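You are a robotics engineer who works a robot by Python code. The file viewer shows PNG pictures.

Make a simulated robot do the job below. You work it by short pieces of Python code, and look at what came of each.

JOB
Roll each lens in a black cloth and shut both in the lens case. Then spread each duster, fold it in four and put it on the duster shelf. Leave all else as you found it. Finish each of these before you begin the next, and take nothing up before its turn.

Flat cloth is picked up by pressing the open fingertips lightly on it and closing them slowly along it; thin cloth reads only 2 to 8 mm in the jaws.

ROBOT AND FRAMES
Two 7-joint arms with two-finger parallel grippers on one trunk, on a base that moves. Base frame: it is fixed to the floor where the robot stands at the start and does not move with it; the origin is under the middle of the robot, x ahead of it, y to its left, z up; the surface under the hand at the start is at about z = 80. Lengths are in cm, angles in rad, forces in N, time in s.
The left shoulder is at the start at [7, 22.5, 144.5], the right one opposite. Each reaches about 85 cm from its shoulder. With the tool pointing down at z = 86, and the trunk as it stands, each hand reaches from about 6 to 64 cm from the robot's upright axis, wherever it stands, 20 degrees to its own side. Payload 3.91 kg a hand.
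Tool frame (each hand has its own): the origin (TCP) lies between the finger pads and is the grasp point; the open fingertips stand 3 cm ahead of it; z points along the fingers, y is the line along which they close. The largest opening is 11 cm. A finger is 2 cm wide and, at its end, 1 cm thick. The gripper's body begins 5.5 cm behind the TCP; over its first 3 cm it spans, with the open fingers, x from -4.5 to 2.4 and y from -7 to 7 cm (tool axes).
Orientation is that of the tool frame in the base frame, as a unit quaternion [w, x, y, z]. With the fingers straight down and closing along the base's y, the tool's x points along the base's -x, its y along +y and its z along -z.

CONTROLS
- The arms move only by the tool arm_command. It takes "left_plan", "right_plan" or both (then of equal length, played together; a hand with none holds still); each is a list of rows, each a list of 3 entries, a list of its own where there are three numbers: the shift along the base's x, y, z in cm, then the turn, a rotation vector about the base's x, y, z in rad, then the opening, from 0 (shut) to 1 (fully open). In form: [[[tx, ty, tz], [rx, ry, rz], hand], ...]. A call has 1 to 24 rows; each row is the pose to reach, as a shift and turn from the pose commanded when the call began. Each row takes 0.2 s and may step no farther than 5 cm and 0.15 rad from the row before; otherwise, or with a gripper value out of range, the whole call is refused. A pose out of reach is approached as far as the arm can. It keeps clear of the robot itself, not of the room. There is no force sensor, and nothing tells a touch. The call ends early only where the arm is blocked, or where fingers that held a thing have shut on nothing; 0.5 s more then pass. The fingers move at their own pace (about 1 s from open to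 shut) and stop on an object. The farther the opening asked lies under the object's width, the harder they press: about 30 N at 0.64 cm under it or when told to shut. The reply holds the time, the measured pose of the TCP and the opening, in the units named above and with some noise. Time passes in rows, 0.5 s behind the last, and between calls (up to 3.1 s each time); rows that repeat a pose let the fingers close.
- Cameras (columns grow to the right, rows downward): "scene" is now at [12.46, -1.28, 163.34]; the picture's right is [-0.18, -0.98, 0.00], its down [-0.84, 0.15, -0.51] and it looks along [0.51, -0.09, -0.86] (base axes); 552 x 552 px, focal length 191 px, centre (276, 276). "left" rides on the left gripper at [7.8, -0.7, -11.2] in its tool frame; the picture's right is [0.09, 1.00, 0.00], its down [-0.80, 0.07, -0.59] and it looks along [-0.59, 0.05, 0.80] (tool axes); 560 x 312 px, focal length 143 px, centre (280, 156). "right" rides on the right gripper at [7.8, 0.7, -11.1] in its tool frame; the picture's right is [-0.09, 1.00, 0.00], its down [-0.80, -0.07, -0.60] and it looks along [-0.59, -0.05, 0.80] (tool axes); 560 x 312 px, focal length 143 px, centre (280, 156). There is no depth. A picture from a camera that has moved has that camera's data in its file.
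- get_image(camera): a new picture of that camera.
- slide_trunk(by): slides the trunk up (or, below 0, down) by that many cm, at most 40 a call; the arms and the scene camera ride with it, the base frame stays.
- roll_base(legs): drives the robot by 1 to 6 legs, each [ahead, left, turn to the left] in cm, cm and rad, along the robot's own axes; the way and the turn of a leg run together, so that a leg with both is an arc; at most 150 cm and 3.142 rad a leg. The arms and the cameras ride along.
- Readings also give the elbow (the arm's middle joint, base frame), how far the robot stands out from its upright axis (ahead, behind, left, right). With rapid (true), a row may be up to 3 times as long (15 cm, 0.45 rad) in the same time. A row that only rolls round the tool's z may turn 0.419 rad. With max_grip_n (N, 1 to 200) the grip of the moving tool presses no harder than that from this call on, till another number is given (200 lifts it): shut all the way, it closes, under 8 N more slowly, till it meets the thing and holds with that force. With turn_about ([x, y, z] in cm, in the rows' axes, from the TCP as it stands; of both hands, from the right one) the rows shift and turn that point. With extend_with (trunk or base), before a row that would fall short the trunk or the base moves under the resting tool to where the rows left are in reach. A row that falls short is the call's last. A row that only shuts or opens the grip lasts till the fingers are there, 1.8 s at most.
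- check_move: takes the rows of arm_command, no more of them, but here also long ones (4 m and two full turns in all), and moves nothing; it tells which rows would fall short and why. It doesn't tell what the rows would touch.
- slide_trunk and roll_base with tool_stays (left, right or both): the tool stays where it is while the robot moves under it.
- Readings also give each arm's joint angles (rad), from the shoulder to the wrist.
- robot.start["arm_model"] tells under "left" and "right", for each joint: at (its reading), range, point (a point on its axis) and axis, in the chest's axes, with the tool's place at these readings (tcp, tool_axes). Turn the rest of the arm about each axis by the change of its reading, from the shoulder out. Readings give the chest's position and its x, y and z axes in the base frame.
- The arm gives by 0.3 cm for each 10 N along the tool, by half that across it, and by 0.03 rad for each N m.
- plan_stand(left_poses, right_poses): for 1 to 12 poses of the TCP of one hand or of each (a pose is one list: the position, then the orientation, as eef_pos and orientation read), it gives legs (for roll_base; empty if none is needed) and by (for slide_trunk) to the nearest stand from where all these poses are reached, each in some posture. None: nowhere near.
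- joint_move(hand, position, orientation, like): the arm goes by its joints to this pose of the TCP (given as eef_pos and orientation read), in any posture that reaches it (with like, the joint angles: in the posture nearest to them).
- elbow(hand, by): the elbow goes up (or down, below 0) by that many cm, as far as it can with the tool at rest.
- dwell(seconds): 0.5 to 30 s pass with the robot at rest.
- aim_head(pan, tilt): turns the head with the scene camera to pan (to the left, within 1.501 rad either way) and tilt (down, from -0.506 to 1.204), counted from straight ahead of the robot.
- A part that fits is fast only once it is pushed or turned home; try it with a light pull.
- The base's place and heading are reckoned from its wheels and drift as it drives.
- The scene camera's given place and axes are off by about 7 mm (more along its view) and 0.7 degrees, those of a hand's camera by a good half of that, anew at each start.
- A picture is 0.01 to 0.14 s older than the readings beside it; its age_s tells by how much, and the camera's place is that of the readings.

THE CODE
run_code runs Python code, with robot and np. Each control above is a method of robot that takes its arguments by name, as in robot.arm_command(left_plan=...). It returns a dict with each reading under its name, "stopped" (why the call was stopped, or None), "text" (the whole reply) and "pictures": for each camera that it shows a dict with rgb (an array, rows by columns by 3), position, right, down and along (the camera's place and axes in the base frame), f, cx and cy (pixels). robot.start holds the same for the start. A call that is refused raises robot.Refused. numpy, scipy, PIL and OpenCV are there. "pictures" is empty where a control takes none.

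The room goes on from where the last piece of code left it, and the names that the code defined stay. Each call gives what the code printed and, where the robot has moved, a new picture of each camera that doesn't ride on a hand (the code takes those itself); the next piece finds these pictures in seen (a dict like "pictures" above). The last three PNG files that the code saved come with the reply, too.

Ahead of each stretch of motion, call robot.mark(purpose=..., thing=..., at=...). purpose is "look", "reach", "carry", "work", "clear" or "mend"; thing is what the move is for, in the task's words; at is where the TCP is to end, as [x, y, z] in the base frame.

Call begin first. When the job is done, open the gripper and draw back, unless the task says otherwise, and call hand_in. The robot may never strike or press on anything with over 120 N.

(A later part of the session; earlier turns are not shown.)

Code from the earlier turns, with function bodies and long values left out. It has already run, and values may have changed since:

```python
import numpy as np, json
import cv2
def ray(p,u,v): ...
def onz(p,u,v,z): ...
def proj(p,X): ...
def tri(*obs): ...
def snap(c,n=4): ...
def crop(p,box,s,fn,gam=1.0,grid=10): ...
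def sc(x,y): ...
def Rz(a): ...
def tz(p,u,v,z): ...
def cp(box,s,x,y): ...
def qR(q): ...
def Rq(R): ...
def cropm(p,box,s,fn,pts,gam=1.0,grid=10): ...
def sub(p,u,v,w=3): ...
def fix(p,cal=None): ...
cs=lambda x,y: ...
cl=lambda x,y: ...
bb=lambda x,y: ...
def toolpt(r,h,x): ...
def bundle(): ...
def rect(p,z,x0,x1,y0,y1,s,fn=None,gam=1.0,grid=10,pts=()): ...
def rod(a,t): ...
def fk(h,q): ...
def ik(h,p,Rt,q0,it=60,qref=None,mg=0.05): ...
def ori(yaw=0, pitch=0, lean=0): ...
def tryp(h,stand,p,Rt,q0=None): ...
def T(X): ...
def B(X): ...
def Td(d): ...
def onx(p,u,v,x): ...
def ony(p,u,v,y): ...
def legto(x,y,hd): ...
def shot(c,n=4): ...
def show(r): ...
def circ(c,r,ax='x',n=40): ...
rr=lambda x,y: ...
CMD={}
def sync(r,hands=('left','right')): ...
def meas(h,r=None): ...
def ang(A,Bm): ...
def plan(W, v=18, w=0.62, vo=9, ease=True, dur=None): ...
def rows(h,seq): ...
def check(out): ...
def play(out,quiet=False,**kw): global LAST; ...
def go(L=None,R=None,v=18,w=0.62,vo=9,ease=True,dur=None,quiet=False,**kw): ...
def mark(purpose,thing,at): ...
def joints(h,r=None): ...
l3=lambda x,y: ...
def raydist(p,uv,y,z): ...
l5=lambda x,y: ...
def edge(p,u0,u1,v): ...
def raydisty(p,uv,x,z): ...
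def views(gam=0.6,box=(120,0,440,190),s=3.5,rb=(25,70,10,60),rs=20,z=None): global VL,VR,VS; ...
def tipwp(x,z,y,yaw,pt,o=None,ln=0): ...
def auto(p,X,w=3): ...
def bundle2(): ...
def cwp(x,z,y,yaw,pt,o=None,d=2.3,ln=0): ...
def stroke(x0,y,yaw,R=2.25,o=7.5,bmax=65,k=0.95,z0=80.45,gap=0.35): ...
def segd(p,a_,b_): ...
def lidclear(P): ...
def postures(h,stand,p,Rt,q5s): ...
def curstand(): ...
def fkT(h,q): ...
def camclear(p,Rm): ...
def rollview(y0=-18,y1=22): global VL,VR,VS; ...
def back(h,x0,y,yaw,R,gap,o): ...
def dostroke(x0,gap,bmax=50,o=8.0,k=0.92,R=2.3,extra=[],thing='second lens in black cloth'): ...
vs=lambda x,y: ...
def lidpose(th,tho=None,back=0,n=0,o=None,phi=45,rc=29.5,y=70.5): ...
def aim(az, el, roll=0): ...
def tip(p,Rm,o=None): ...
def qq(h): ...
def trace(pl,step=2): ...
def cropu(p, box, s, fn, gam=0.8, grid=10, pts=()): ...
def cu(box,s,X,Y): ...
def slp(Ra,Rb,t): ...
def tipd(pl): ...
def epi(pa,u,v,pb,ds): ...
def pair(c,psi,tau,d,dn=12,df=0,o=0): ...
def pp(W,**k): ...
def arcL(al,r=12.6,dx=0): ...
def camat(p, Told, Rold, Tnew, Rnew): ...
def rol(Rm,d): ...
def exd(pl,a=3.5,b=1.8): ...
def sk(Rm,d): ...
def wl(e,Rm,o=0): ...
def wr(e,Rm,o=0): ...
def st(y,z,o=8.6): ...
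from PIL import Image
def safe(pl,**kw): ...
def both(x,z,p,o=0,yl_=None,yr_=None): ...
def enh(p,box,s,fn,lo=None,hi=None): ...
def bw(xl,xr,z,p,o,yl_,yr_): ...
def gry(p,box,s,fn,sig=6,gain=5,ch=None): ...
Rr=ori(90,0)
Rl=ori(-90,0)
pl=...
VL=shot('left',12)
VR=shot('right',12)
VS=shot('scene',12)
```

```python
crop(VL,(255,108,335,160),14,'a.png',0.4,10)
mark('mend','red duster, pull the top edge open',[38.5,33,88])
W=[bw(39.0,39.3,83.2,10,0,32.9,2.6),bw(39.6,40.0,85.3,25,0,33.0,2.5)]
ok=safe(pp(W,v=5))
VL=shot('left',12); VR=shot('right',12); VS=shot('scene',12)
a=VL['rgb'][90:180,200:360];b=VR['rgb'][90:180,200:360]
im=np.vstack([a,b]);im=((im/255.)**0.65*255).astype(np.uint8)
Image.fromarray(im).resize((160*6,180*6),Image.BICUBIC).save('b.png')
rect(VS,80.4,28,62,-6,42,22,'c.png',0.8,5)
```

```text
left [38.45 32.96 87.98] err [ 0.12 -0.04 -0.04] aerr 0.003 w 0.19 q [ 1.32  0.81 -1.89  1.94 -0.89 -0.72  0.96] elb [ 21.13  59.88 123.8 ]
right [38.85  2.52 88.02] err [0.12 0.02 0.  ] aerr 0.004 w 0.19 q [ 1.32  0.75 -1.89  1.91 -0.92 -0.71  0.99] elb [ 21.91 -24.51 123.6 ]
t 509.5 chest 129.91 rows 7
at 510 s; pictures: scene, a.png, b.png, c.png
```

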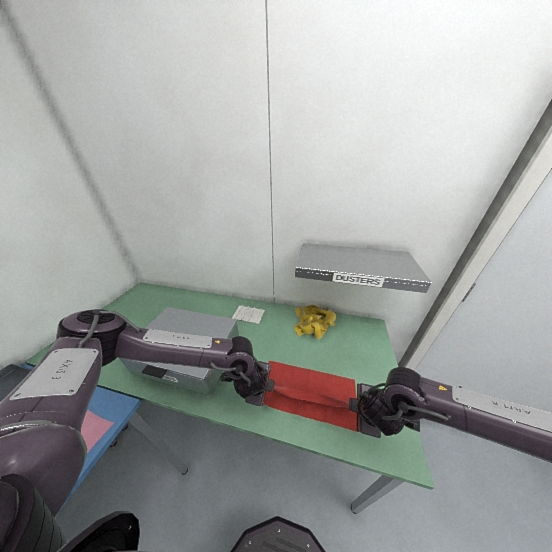

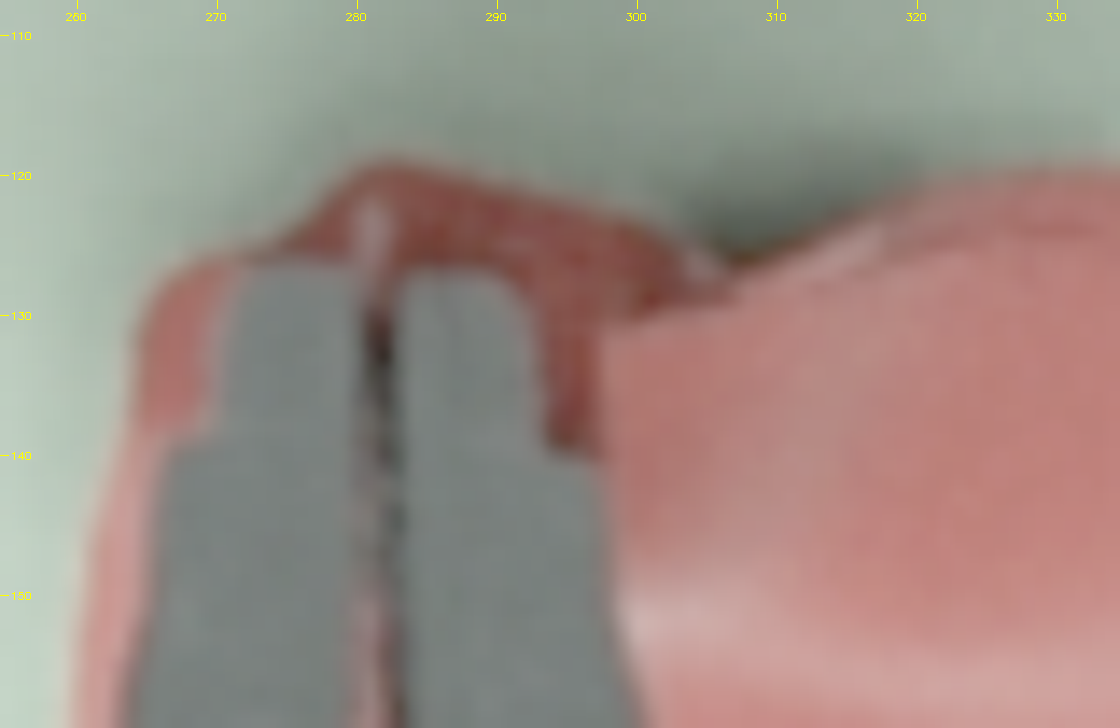

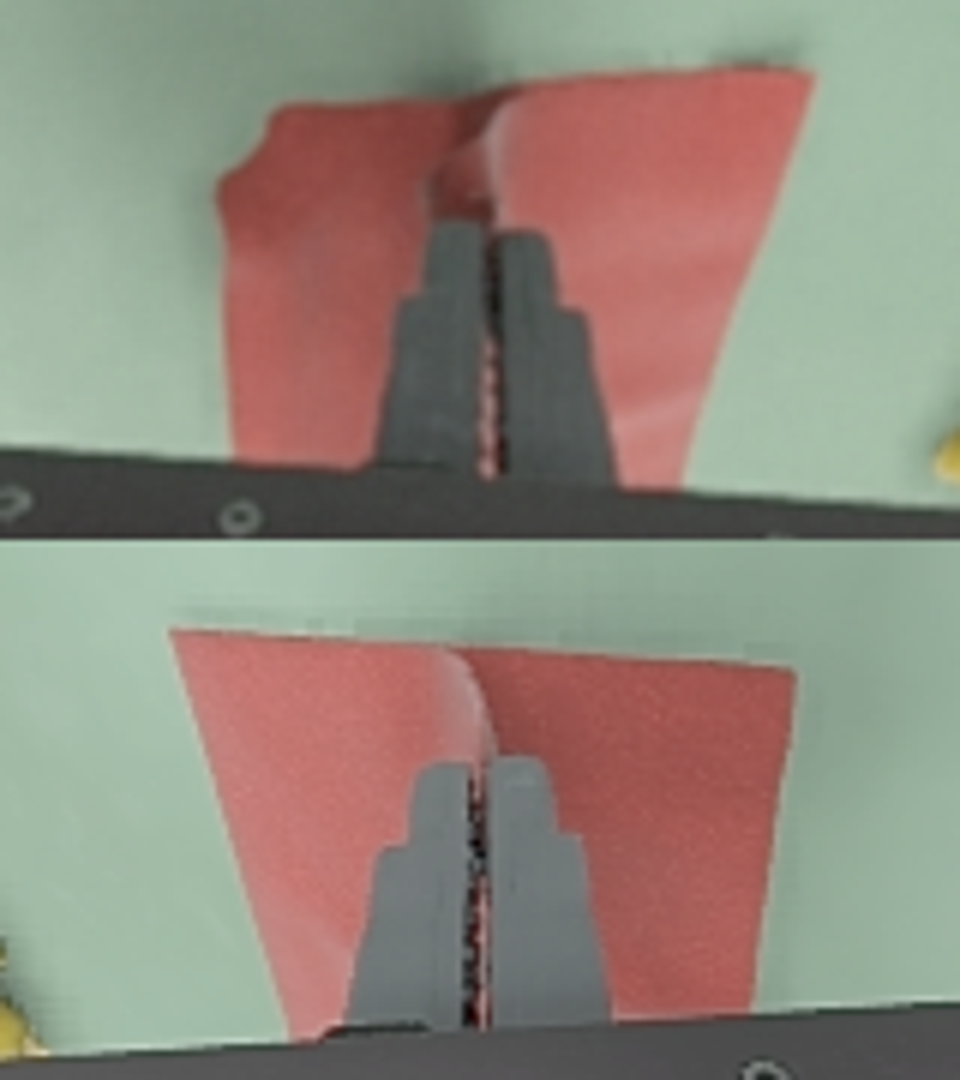

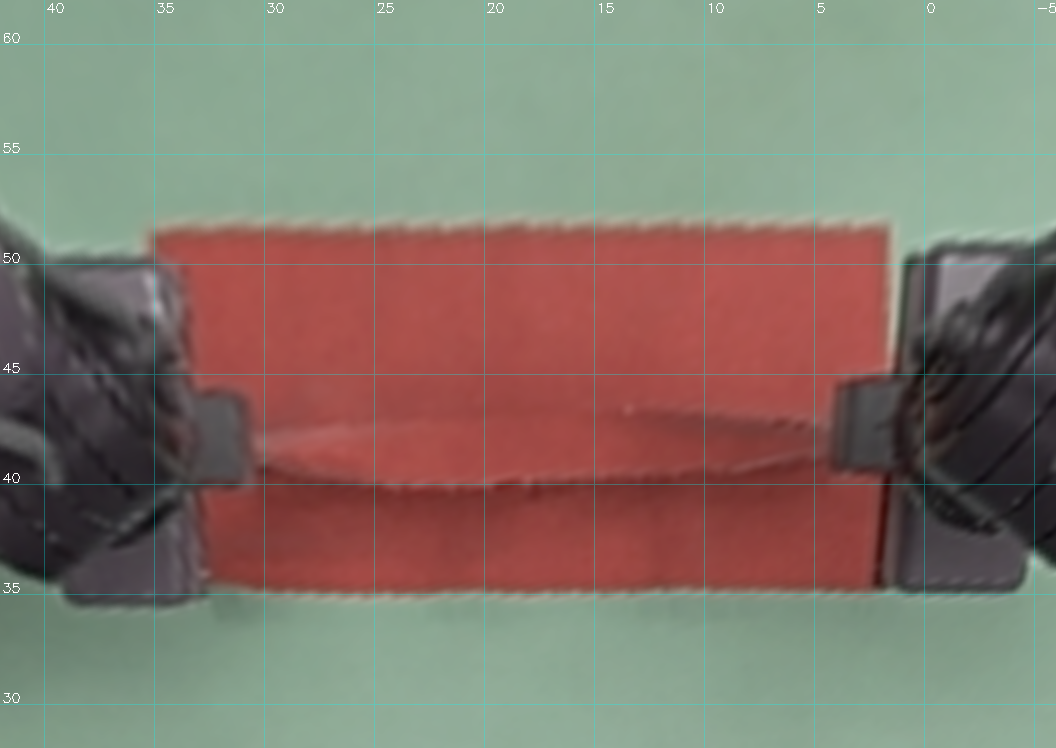

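```python
def bl(xl,xr,z,p,o,yl_,yr_,le):
    return tip((xl,yl_,z),sk(ori(-90,p),-le),o),tip((xr,yr_,z),sk(ori(90,p),-le),o)
w=bl(40,40.4,86.5,35,0,33.2,2.3,14);print(w[0][1][:,2],w[1][1][:,2])
ok=safe(pp([w],v=4,w=0.35))
VL=shot('left',12); VR=shot('right',12); VS=shot('scene',12)
a=VL['rgb'][90:180,200:360];b=VR['rgb'][90:180,200:360]
im=np.vstack([a,b]);im=((im/255.)**0.65*255).astype(np.uint8)
Image.fromarray(im).resize((160*6,180*6),Image.BICUBIC).save('b.png')
rect(VS,80.4,28,62,-6,42,22,'c.png',0.8,5)
```

```text
[ 0.56 -0.24 -0.79] [ 0.56  0.24 -0.79]
left [38.5  33.94 88.82] err [ 0.17  0.02 -0.06] aerr 0.006 w 0.19 q [ 1.28  1.07 -2.02  2.05 -0.24 -0.63  0.42] elb [ 14.9   65.13 124.5 ]
right [38.92  1.57 88.88] err [ 0.19 -0.01 -0.  ] aerr 0.004 w 0.19 q [ 1.33  1.01 -2.06  2.03 -0.26 -0.64  0.48] elb [ 16.28 -29.92 124.8 ]
t 511.5 chest 129.89 rows 7
at 512 s; pictures: scene, b.png, c.png
```

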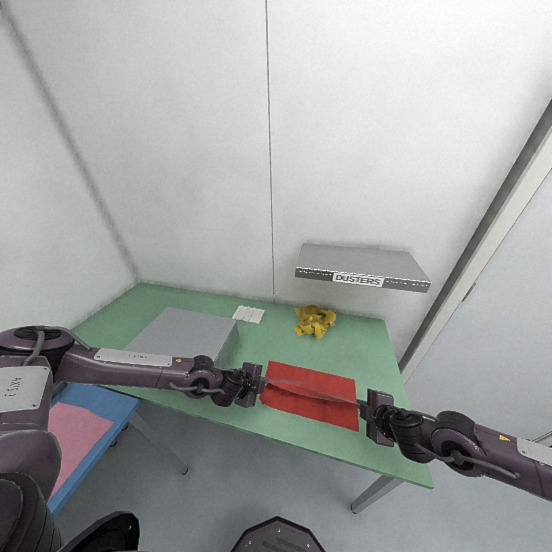

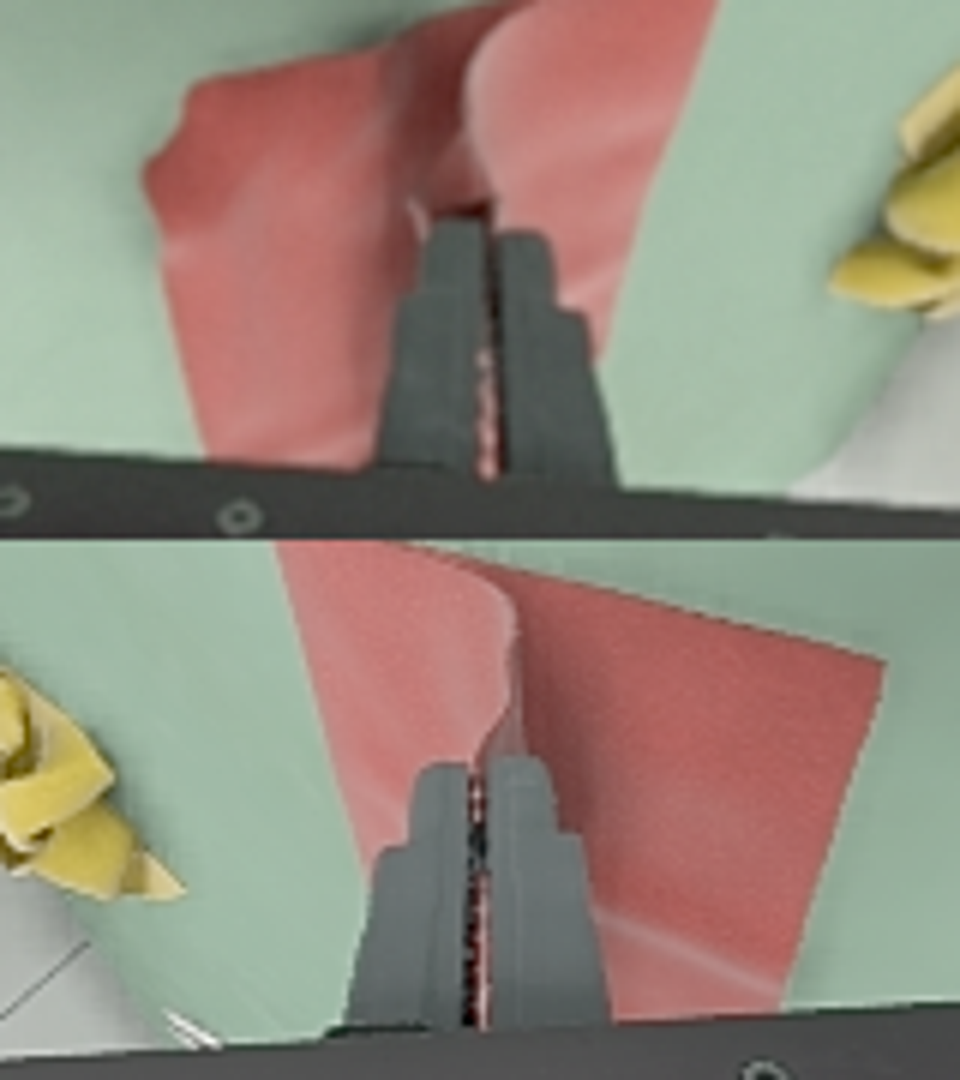

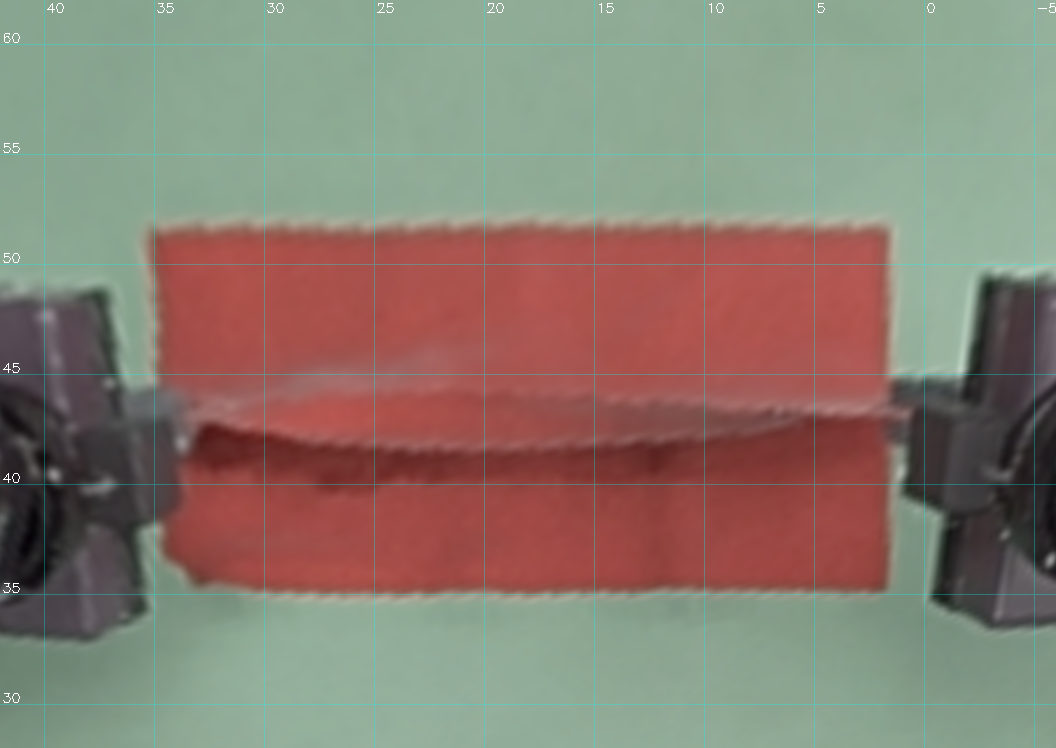

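```python
mark('work','red duster, first fold: edge onto edge',[35.6,33.9,83.5])
W=[bl(38.3,38.2,84.3,39,0,33.3,2.25,16),bl(37.5,37.1,81.4,42,0,33.3,2.25,16)]
ok=safe(pp(W,v=4,w=0.35))
VL=shot('left',12); VR=shot('right',12); VS=shot('scene',12)
a=VL['rgb'][80:180,200:360];b=VR['rgb'][80:180,200:360]
im=np.vstack([a,b]);im=((im/255.)**0.65*255).astype(np.uint8)
Image.fromarray(im).resize((160*6,200*6),Image.BICUBIC).save('b.png')
rect(VS,80.4,28,62,-6,42,22,'c.png',0.8,5)
```

```text
left [35.72 34.12 83.52] err [ 0.15 -0.01 -0.02] aerr 0.005 w 0.19 q [ 1.05  1.04 -2.12  1.96  0.29 -0.6   0.05] elb [ 13.82  64.62 120.8 ]
right [35.28  1.44 83.51] err [ 0.11  0.01 -0.03] aerr 0.005 w 0.19 q [ 1.08  0.99 -2.15  1.97  0.29 -0.64  0.07] elb [ 14.72 -29.66 120.6 ]
t 514.1 chest 129.92 rows 11
at 514 s; pictures: scene, b.png, c.png
```

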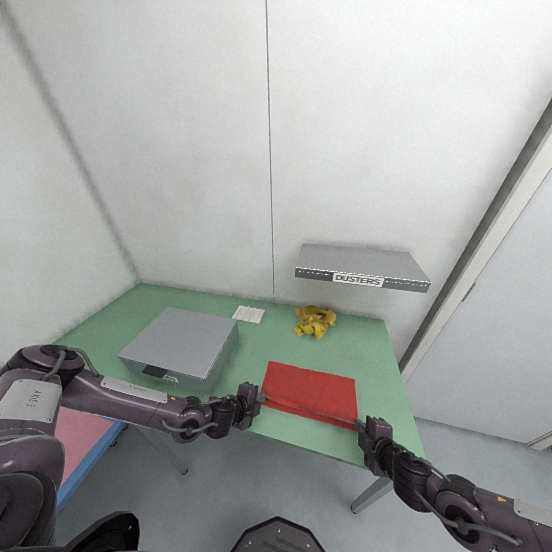

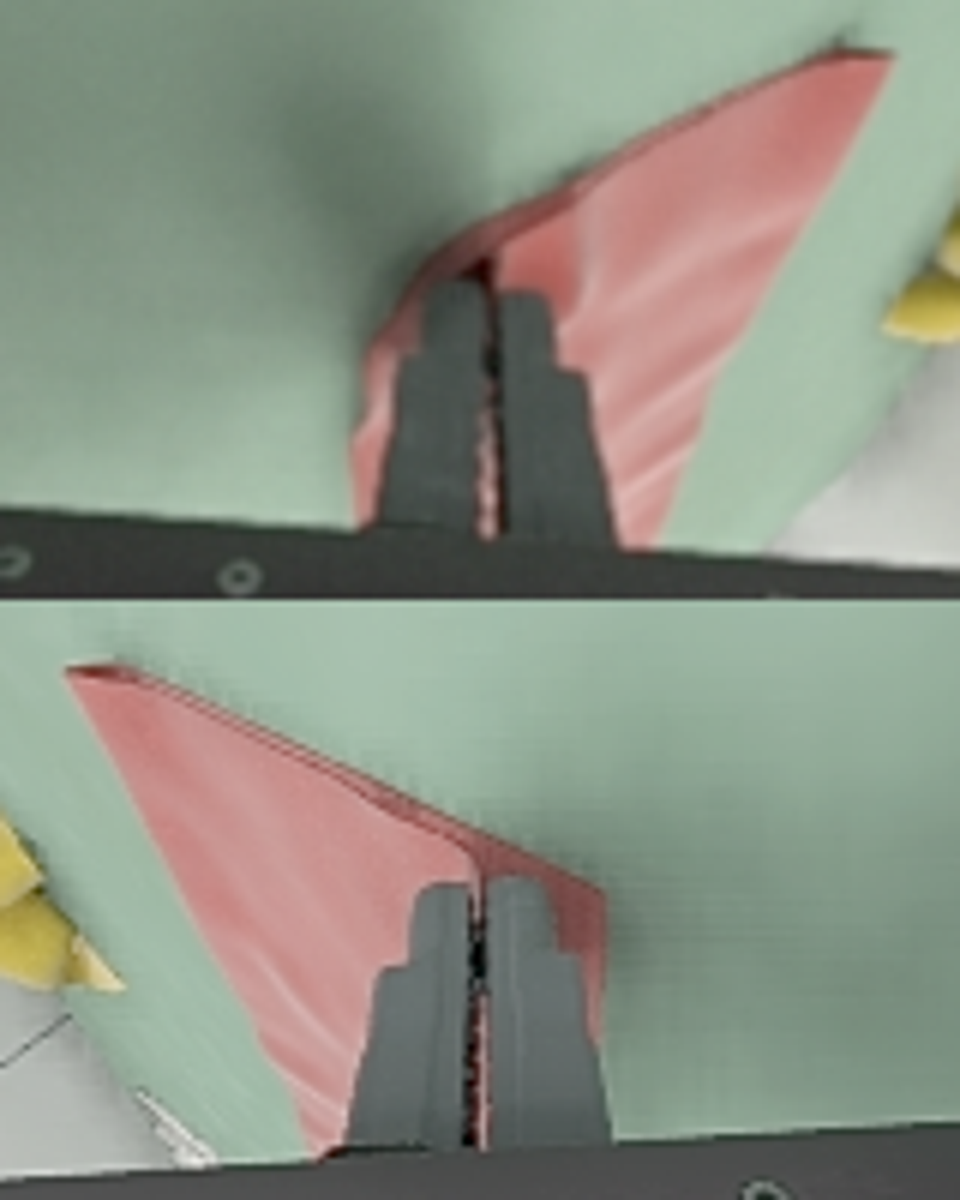

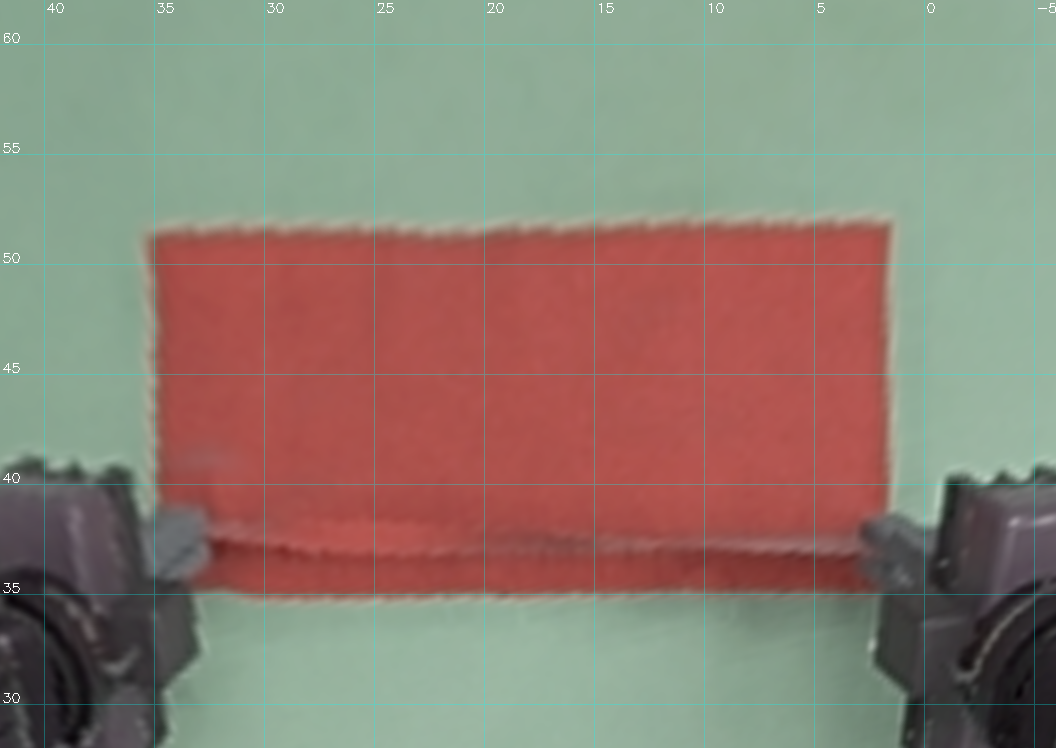

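```python
mark('work','red duster, pull the top edge flat',[29.7,34,82.4])
W=[bl(35.0,34.6,81.45,54,0,33.35,2.2,16),bl(32.4,32.0,81.4,70,0,33.4,2.15,16)]
ok=safe(pp(W,v=4,w=0.35))
VL=shot('left',12); VR=shot('right',12); VS=shot('scene',12)
a=VL['rgb'][80:180,200:360];b=VR['rgb'][80:180,200:360]
im=np.vstack([a,b]);im=((im/255.)**0.65*255).astype(np.uint8)
Image.fromarray(im).resize((160*6,200*6),Image.BICUBIC).save('b.png')
rect(VS,80.4,24,58,-6,42,22,'c.png',0.8,5)
```

```text
left [29.8  34.13 82.38] err [ 0.11 -0.09 -0.01] aerr 0.006 w 0.19 q [ 0.52  0.86 -2.08  1.72  1.26 -0.33 -0.6 ] elb [  9.44  61.24 111.4 ]
right [29.41  1.32 82.31] err [ 0.12 -0.   -0.08] aerr 0.004 w 0.19 q [ 0.5   0.84 -2.06  1.72  1.25 -0.33 -0.63] elb [  9.02 -26.48 110.8 ]
t 516.5 chest 129.99 rows 10
at 516 s; pictures: scene, b.png, c.png
```

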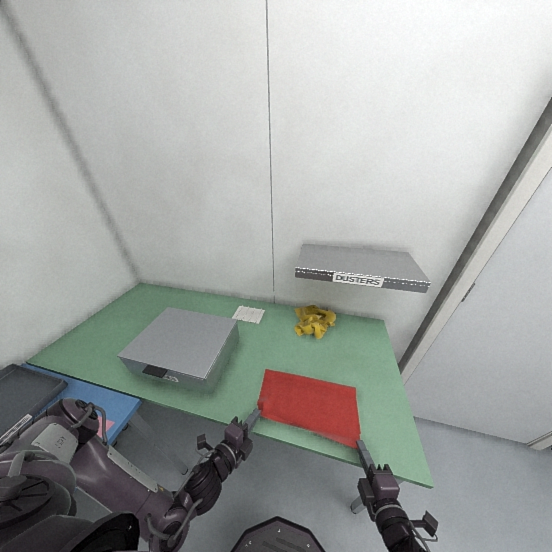

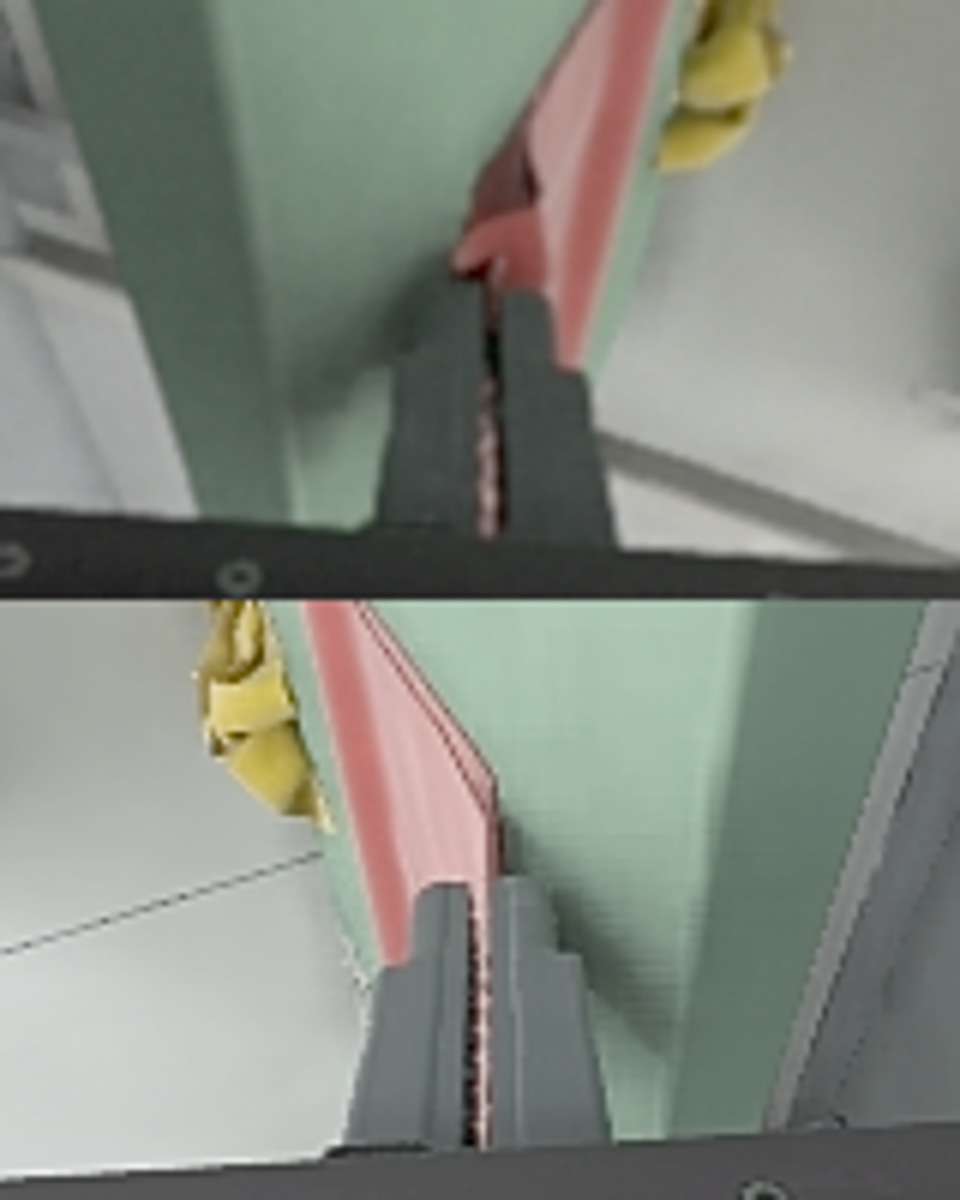

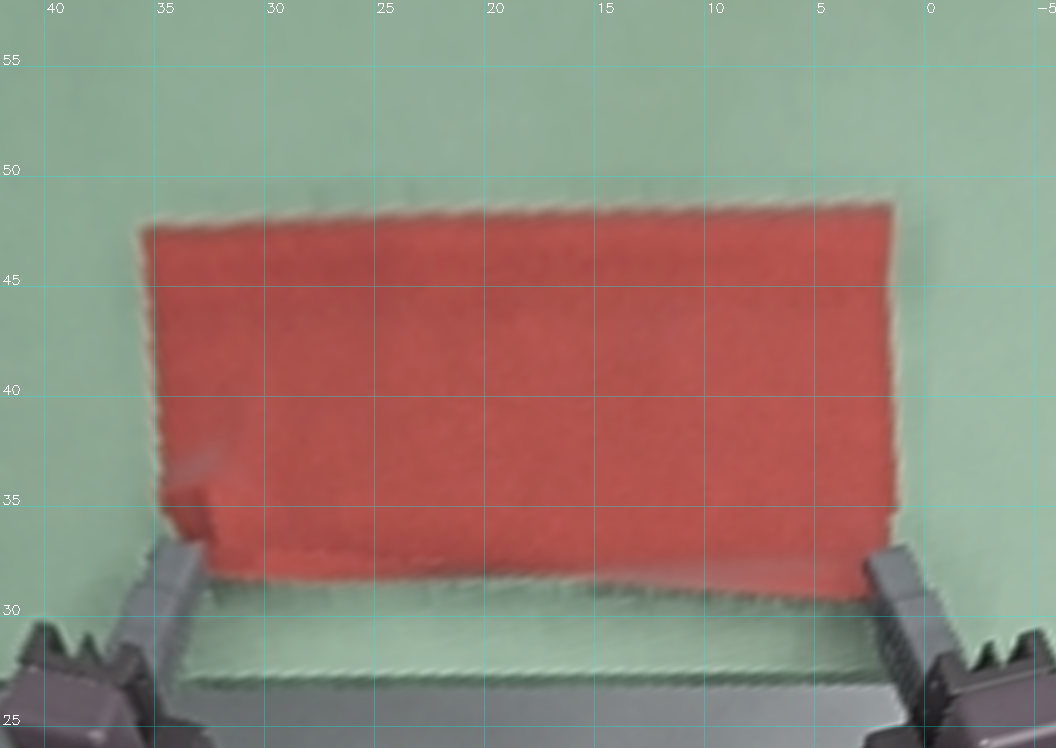

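```python
VL=shot('left',24); VS=shot('scene',24); VR=shot('right',24)
crop(VL,(250,60,330,160),11,'a.png',0.55,10)
crop(VS,(250,385,310,435),18,'b.png',0.7,10)
crop(VR,(230,50,310,150),11,'c.png',0.6,10)
print(T(VL['position']),T(VR['position']))
print(tz(VR,282.5,109,80.1))
```

```text
[20.63 45.12 84.72] [21.03 -9.04 84.66]
[34.11  0.43 80.1 ]
at 516 s; pictures: a.png, b.png, c.png
```

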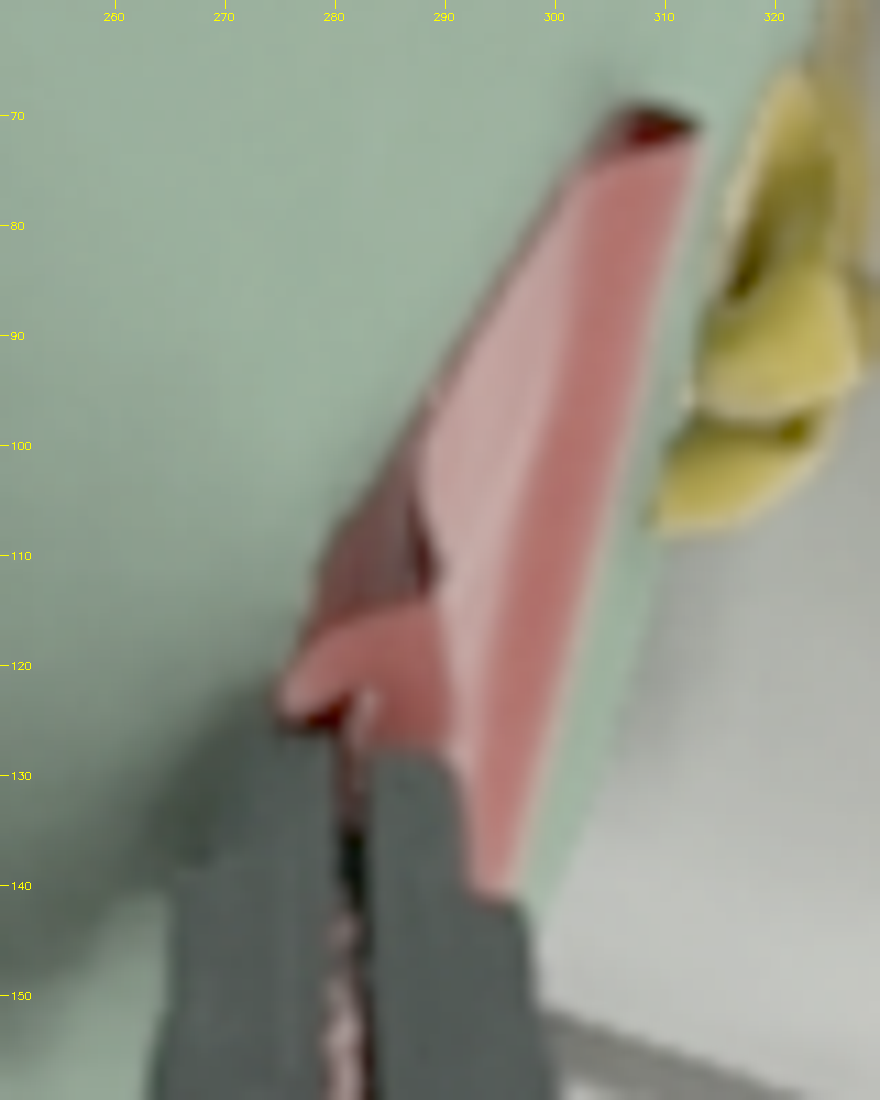

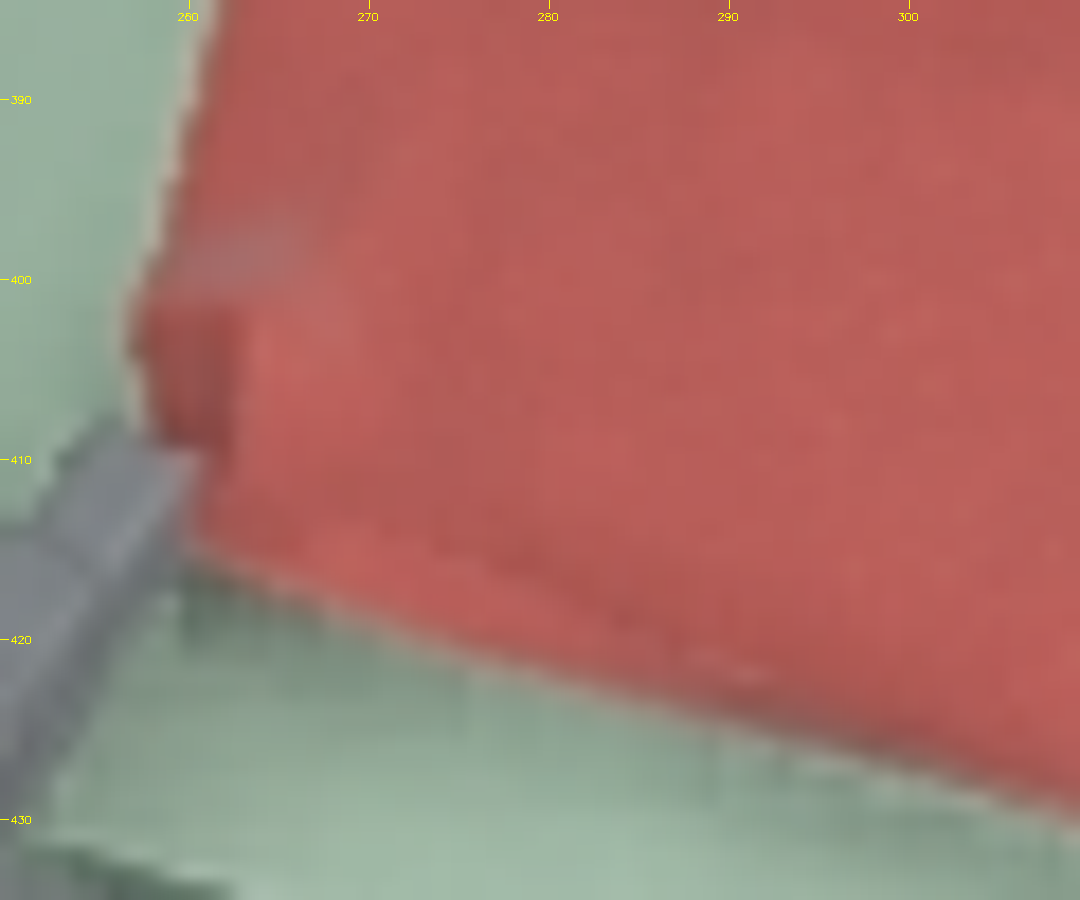

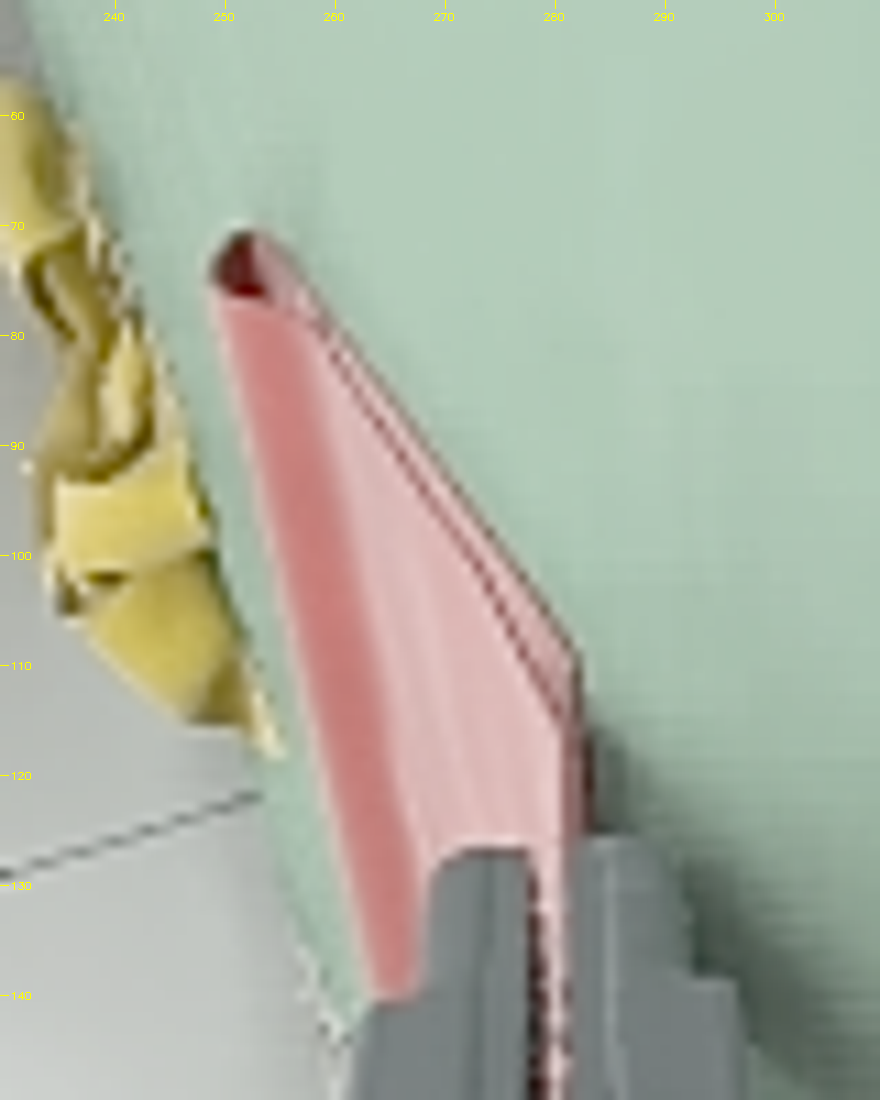

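```python
Rn=CMD['left'][1];t0=CMD['left'][0]+3*Rn[:,2]
up=Rn[:,1]*np.sign(Rn[2,1]);print(up)
mark('mend','red duster, let go of the kinked left corner',[30,33.6,85.5])
pl=plan({'left':[tip(t0+up*1.2,Rn,2.4),tip(t0+up*1.2+np.array([-2.6,0.6,0.4]),sk(ori(-90,60),-12),3.0),tip((30.0,33.6,83.6),sk(ori(-90,28),-5),4.0),tip((31.5,33.3,83.6),ori(-90,0),4.5)]},v=6,w=0.6,dur=[0.6,None,None,None])
safe(pl)
VL=shot('left',24); VS=shot('scene',12)
crop(VL,(235,95,345,175),10,'a.png',0.6,10)
rect(VS,80.4,24,58,-6,42,22,'c.png',0.8,5)
```

```text
[0.34 0.   0.94]
left [31.64 33.21 86.6 ] err [ 0.14 -0.09  0.  ] aerr 0.005 w 4.45 q [ 1.01  0.76 -1.46  1.83 -1.4  -0.46  1.01] elb [ 19.54  58.8  117.9 ]
t 520.5 chest 129.89 rows 17
at 520 s; pictures: scene, a.png, c.png
```

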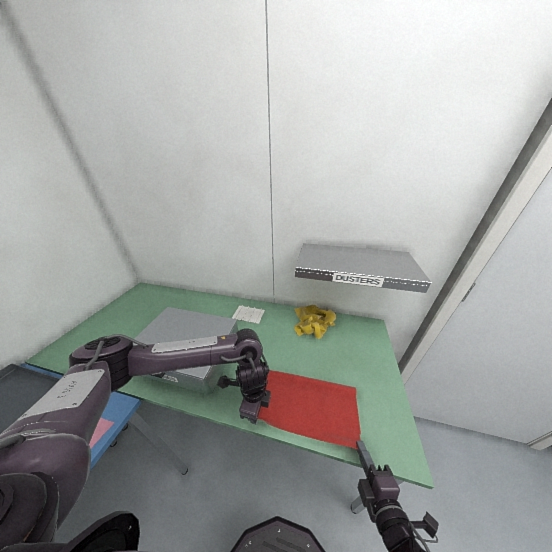

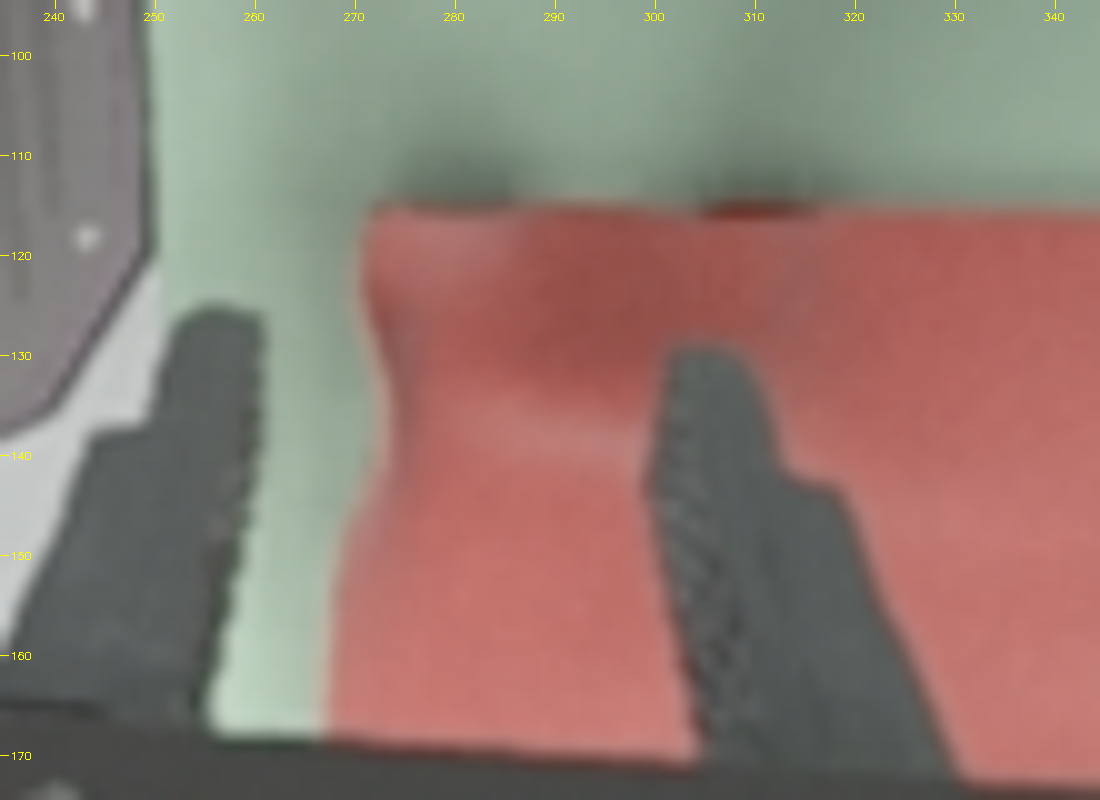

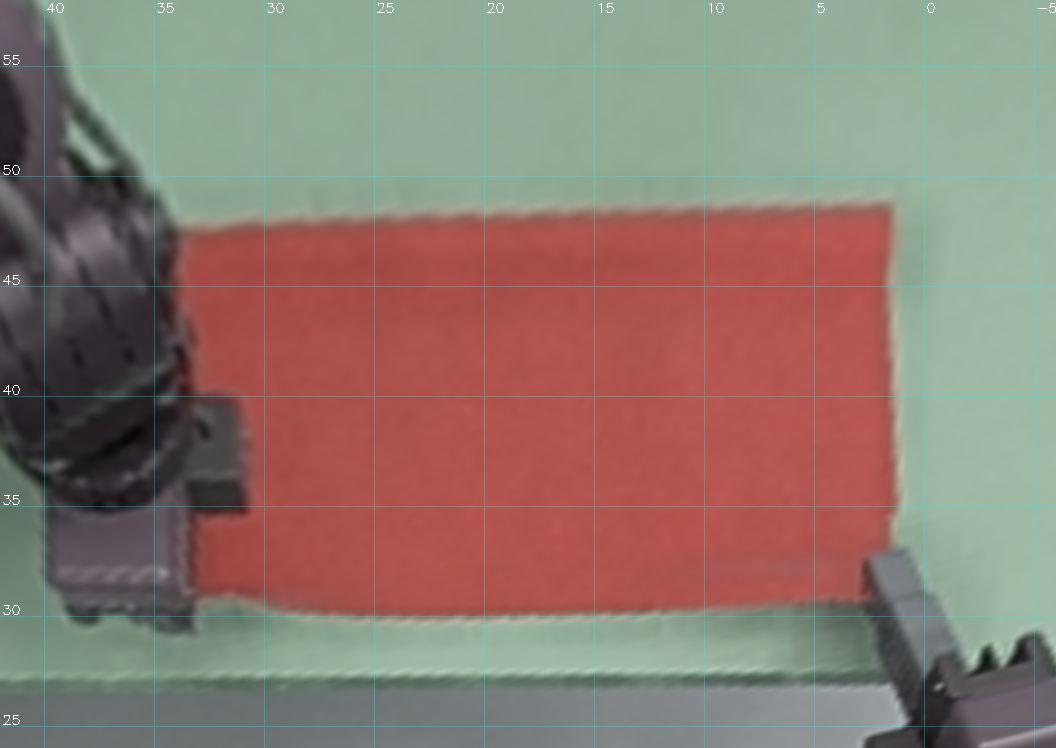

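```python
P=[tz(VL,u,v,80.25) for u,v in [(271.5,115),(270.5,123),(273.5,137),(267,165),(305,115.5)]];print(np.round(P,1))
xe=P[0][0];ye=P[0][1]
Rl=ori(-90,4);xc=xe+0.85;yc=ye-1.25
mark('mend','red duster, true left corner',[xc+0.9,yc,83])
pl=plan({'left':[tip((xc,yc,81.4),Rl,3.0),tip((xc,yc,80.08),Rl,3.0),tip((xc+1.0,yc,80.0),Rl,0),tip((xc+1.0,yc,80.0),Rl,0)]},dur=[0.6,0.6,1.6,0.6],ease=False)
safe(pl)
VL=shot('left',12)
crop(VL,(235,95,345,175),10,'a.png',0.6,10)
```

```text
[[30.2 34.3 80.2]
 [30.2 33.2 80.2]
 [30.7 31.1 80.2]
 [30.  25.7 80.2]
 [34.7 34.7 80.2]]
left [31.99 32.96 83.16] err [ 0.1  -0.11  0.17] aerr 0.006 w 0.26 q [ 0.98  0.76 -1.54  1.8  -1.22 -0.56  0.94] elb [ 19.09  58.81 117.1 ]
t 524.9 chest 129.83 rows 17
at 525 s; pictures: scene, a.png
```

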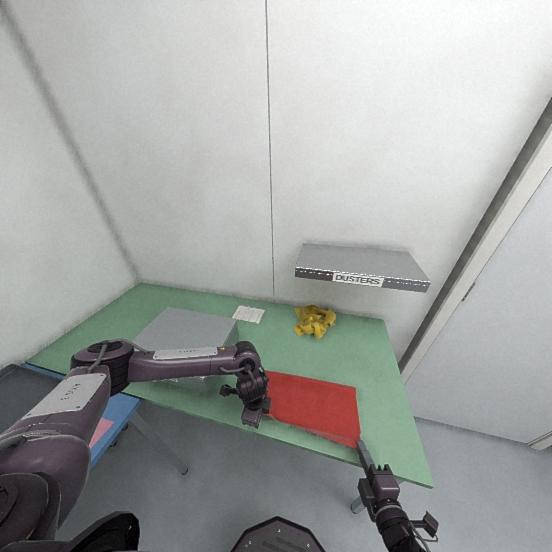

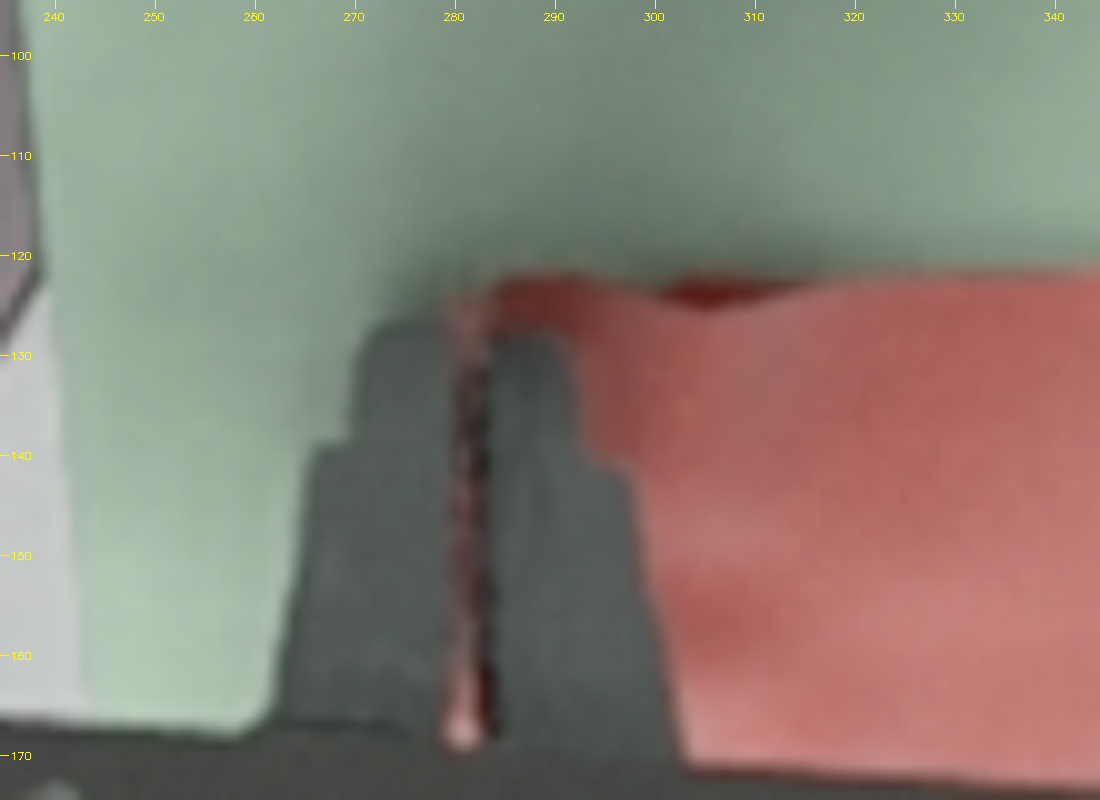

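```python
mark('work','red duster, first fold: lay the top layer again',[36.8,33.9,83.5])
W=[bl(33.0,33.0,84.5,35,0,33.05,2.3,10),bl(38.5,38.5,91.5,35,0,33.15,2.3,14),bl(46.5,46.5,94.5,32,0,33.15,2.3,14),bl(52.3,52.3,93.3,30,0,33.15,2.3,14)]
W2=[bl(48.5,48.5,92,34,0,33.15,2.3,14),bl(42.3,42,87.5,38,0,33.15,2.3,14),bl(39.1,38.7,81.4,42,0,33.15,2.3,14)]
print(check(pp(W+W2,v=10)))
ok=safe(pp(W+W2,v=[7,11,11,9,9,10,7]))
VL=shot('left',12); VR=shot('right',12); VS=shot('scene',12)
a=VL['rgb'][80:180,200:360];b=VR['rgb'][80:180,200:360]
im=np.vstack([a,b]);im=((im/255.)**0.65*255).astype(np.uint8)
Image.fromarray(im).resize((160*6,200*6),Image.BICUBIC).save('b.png')
rect(VS,80.4,24,58,-6,42,22,'c.png',0.8,5)
```

```text
every row is in reach
left [37.24 33.81 83.52] err [ 0.08 -0.07 -0.04] aerr 0.006 w 0.26 q [ 0.82  1.05 -1.79  1.94  0.16 -0.64 -0.02] elb [ 11.72  64.63 118.2 ]
right [36.87  1.56 83.5 ] err [ 0.12 -0.02 -0.06] aerr 0.004 w 0.19 q [ 0.79  1.02 -1.76  1.94  0.17 -0.66 -0.04] elb [ 11.53 -29.94 117.4 ]
t 531.9 chest 129.89 rows 30
at 532 s; pictures: scene, b.png, c.png
```

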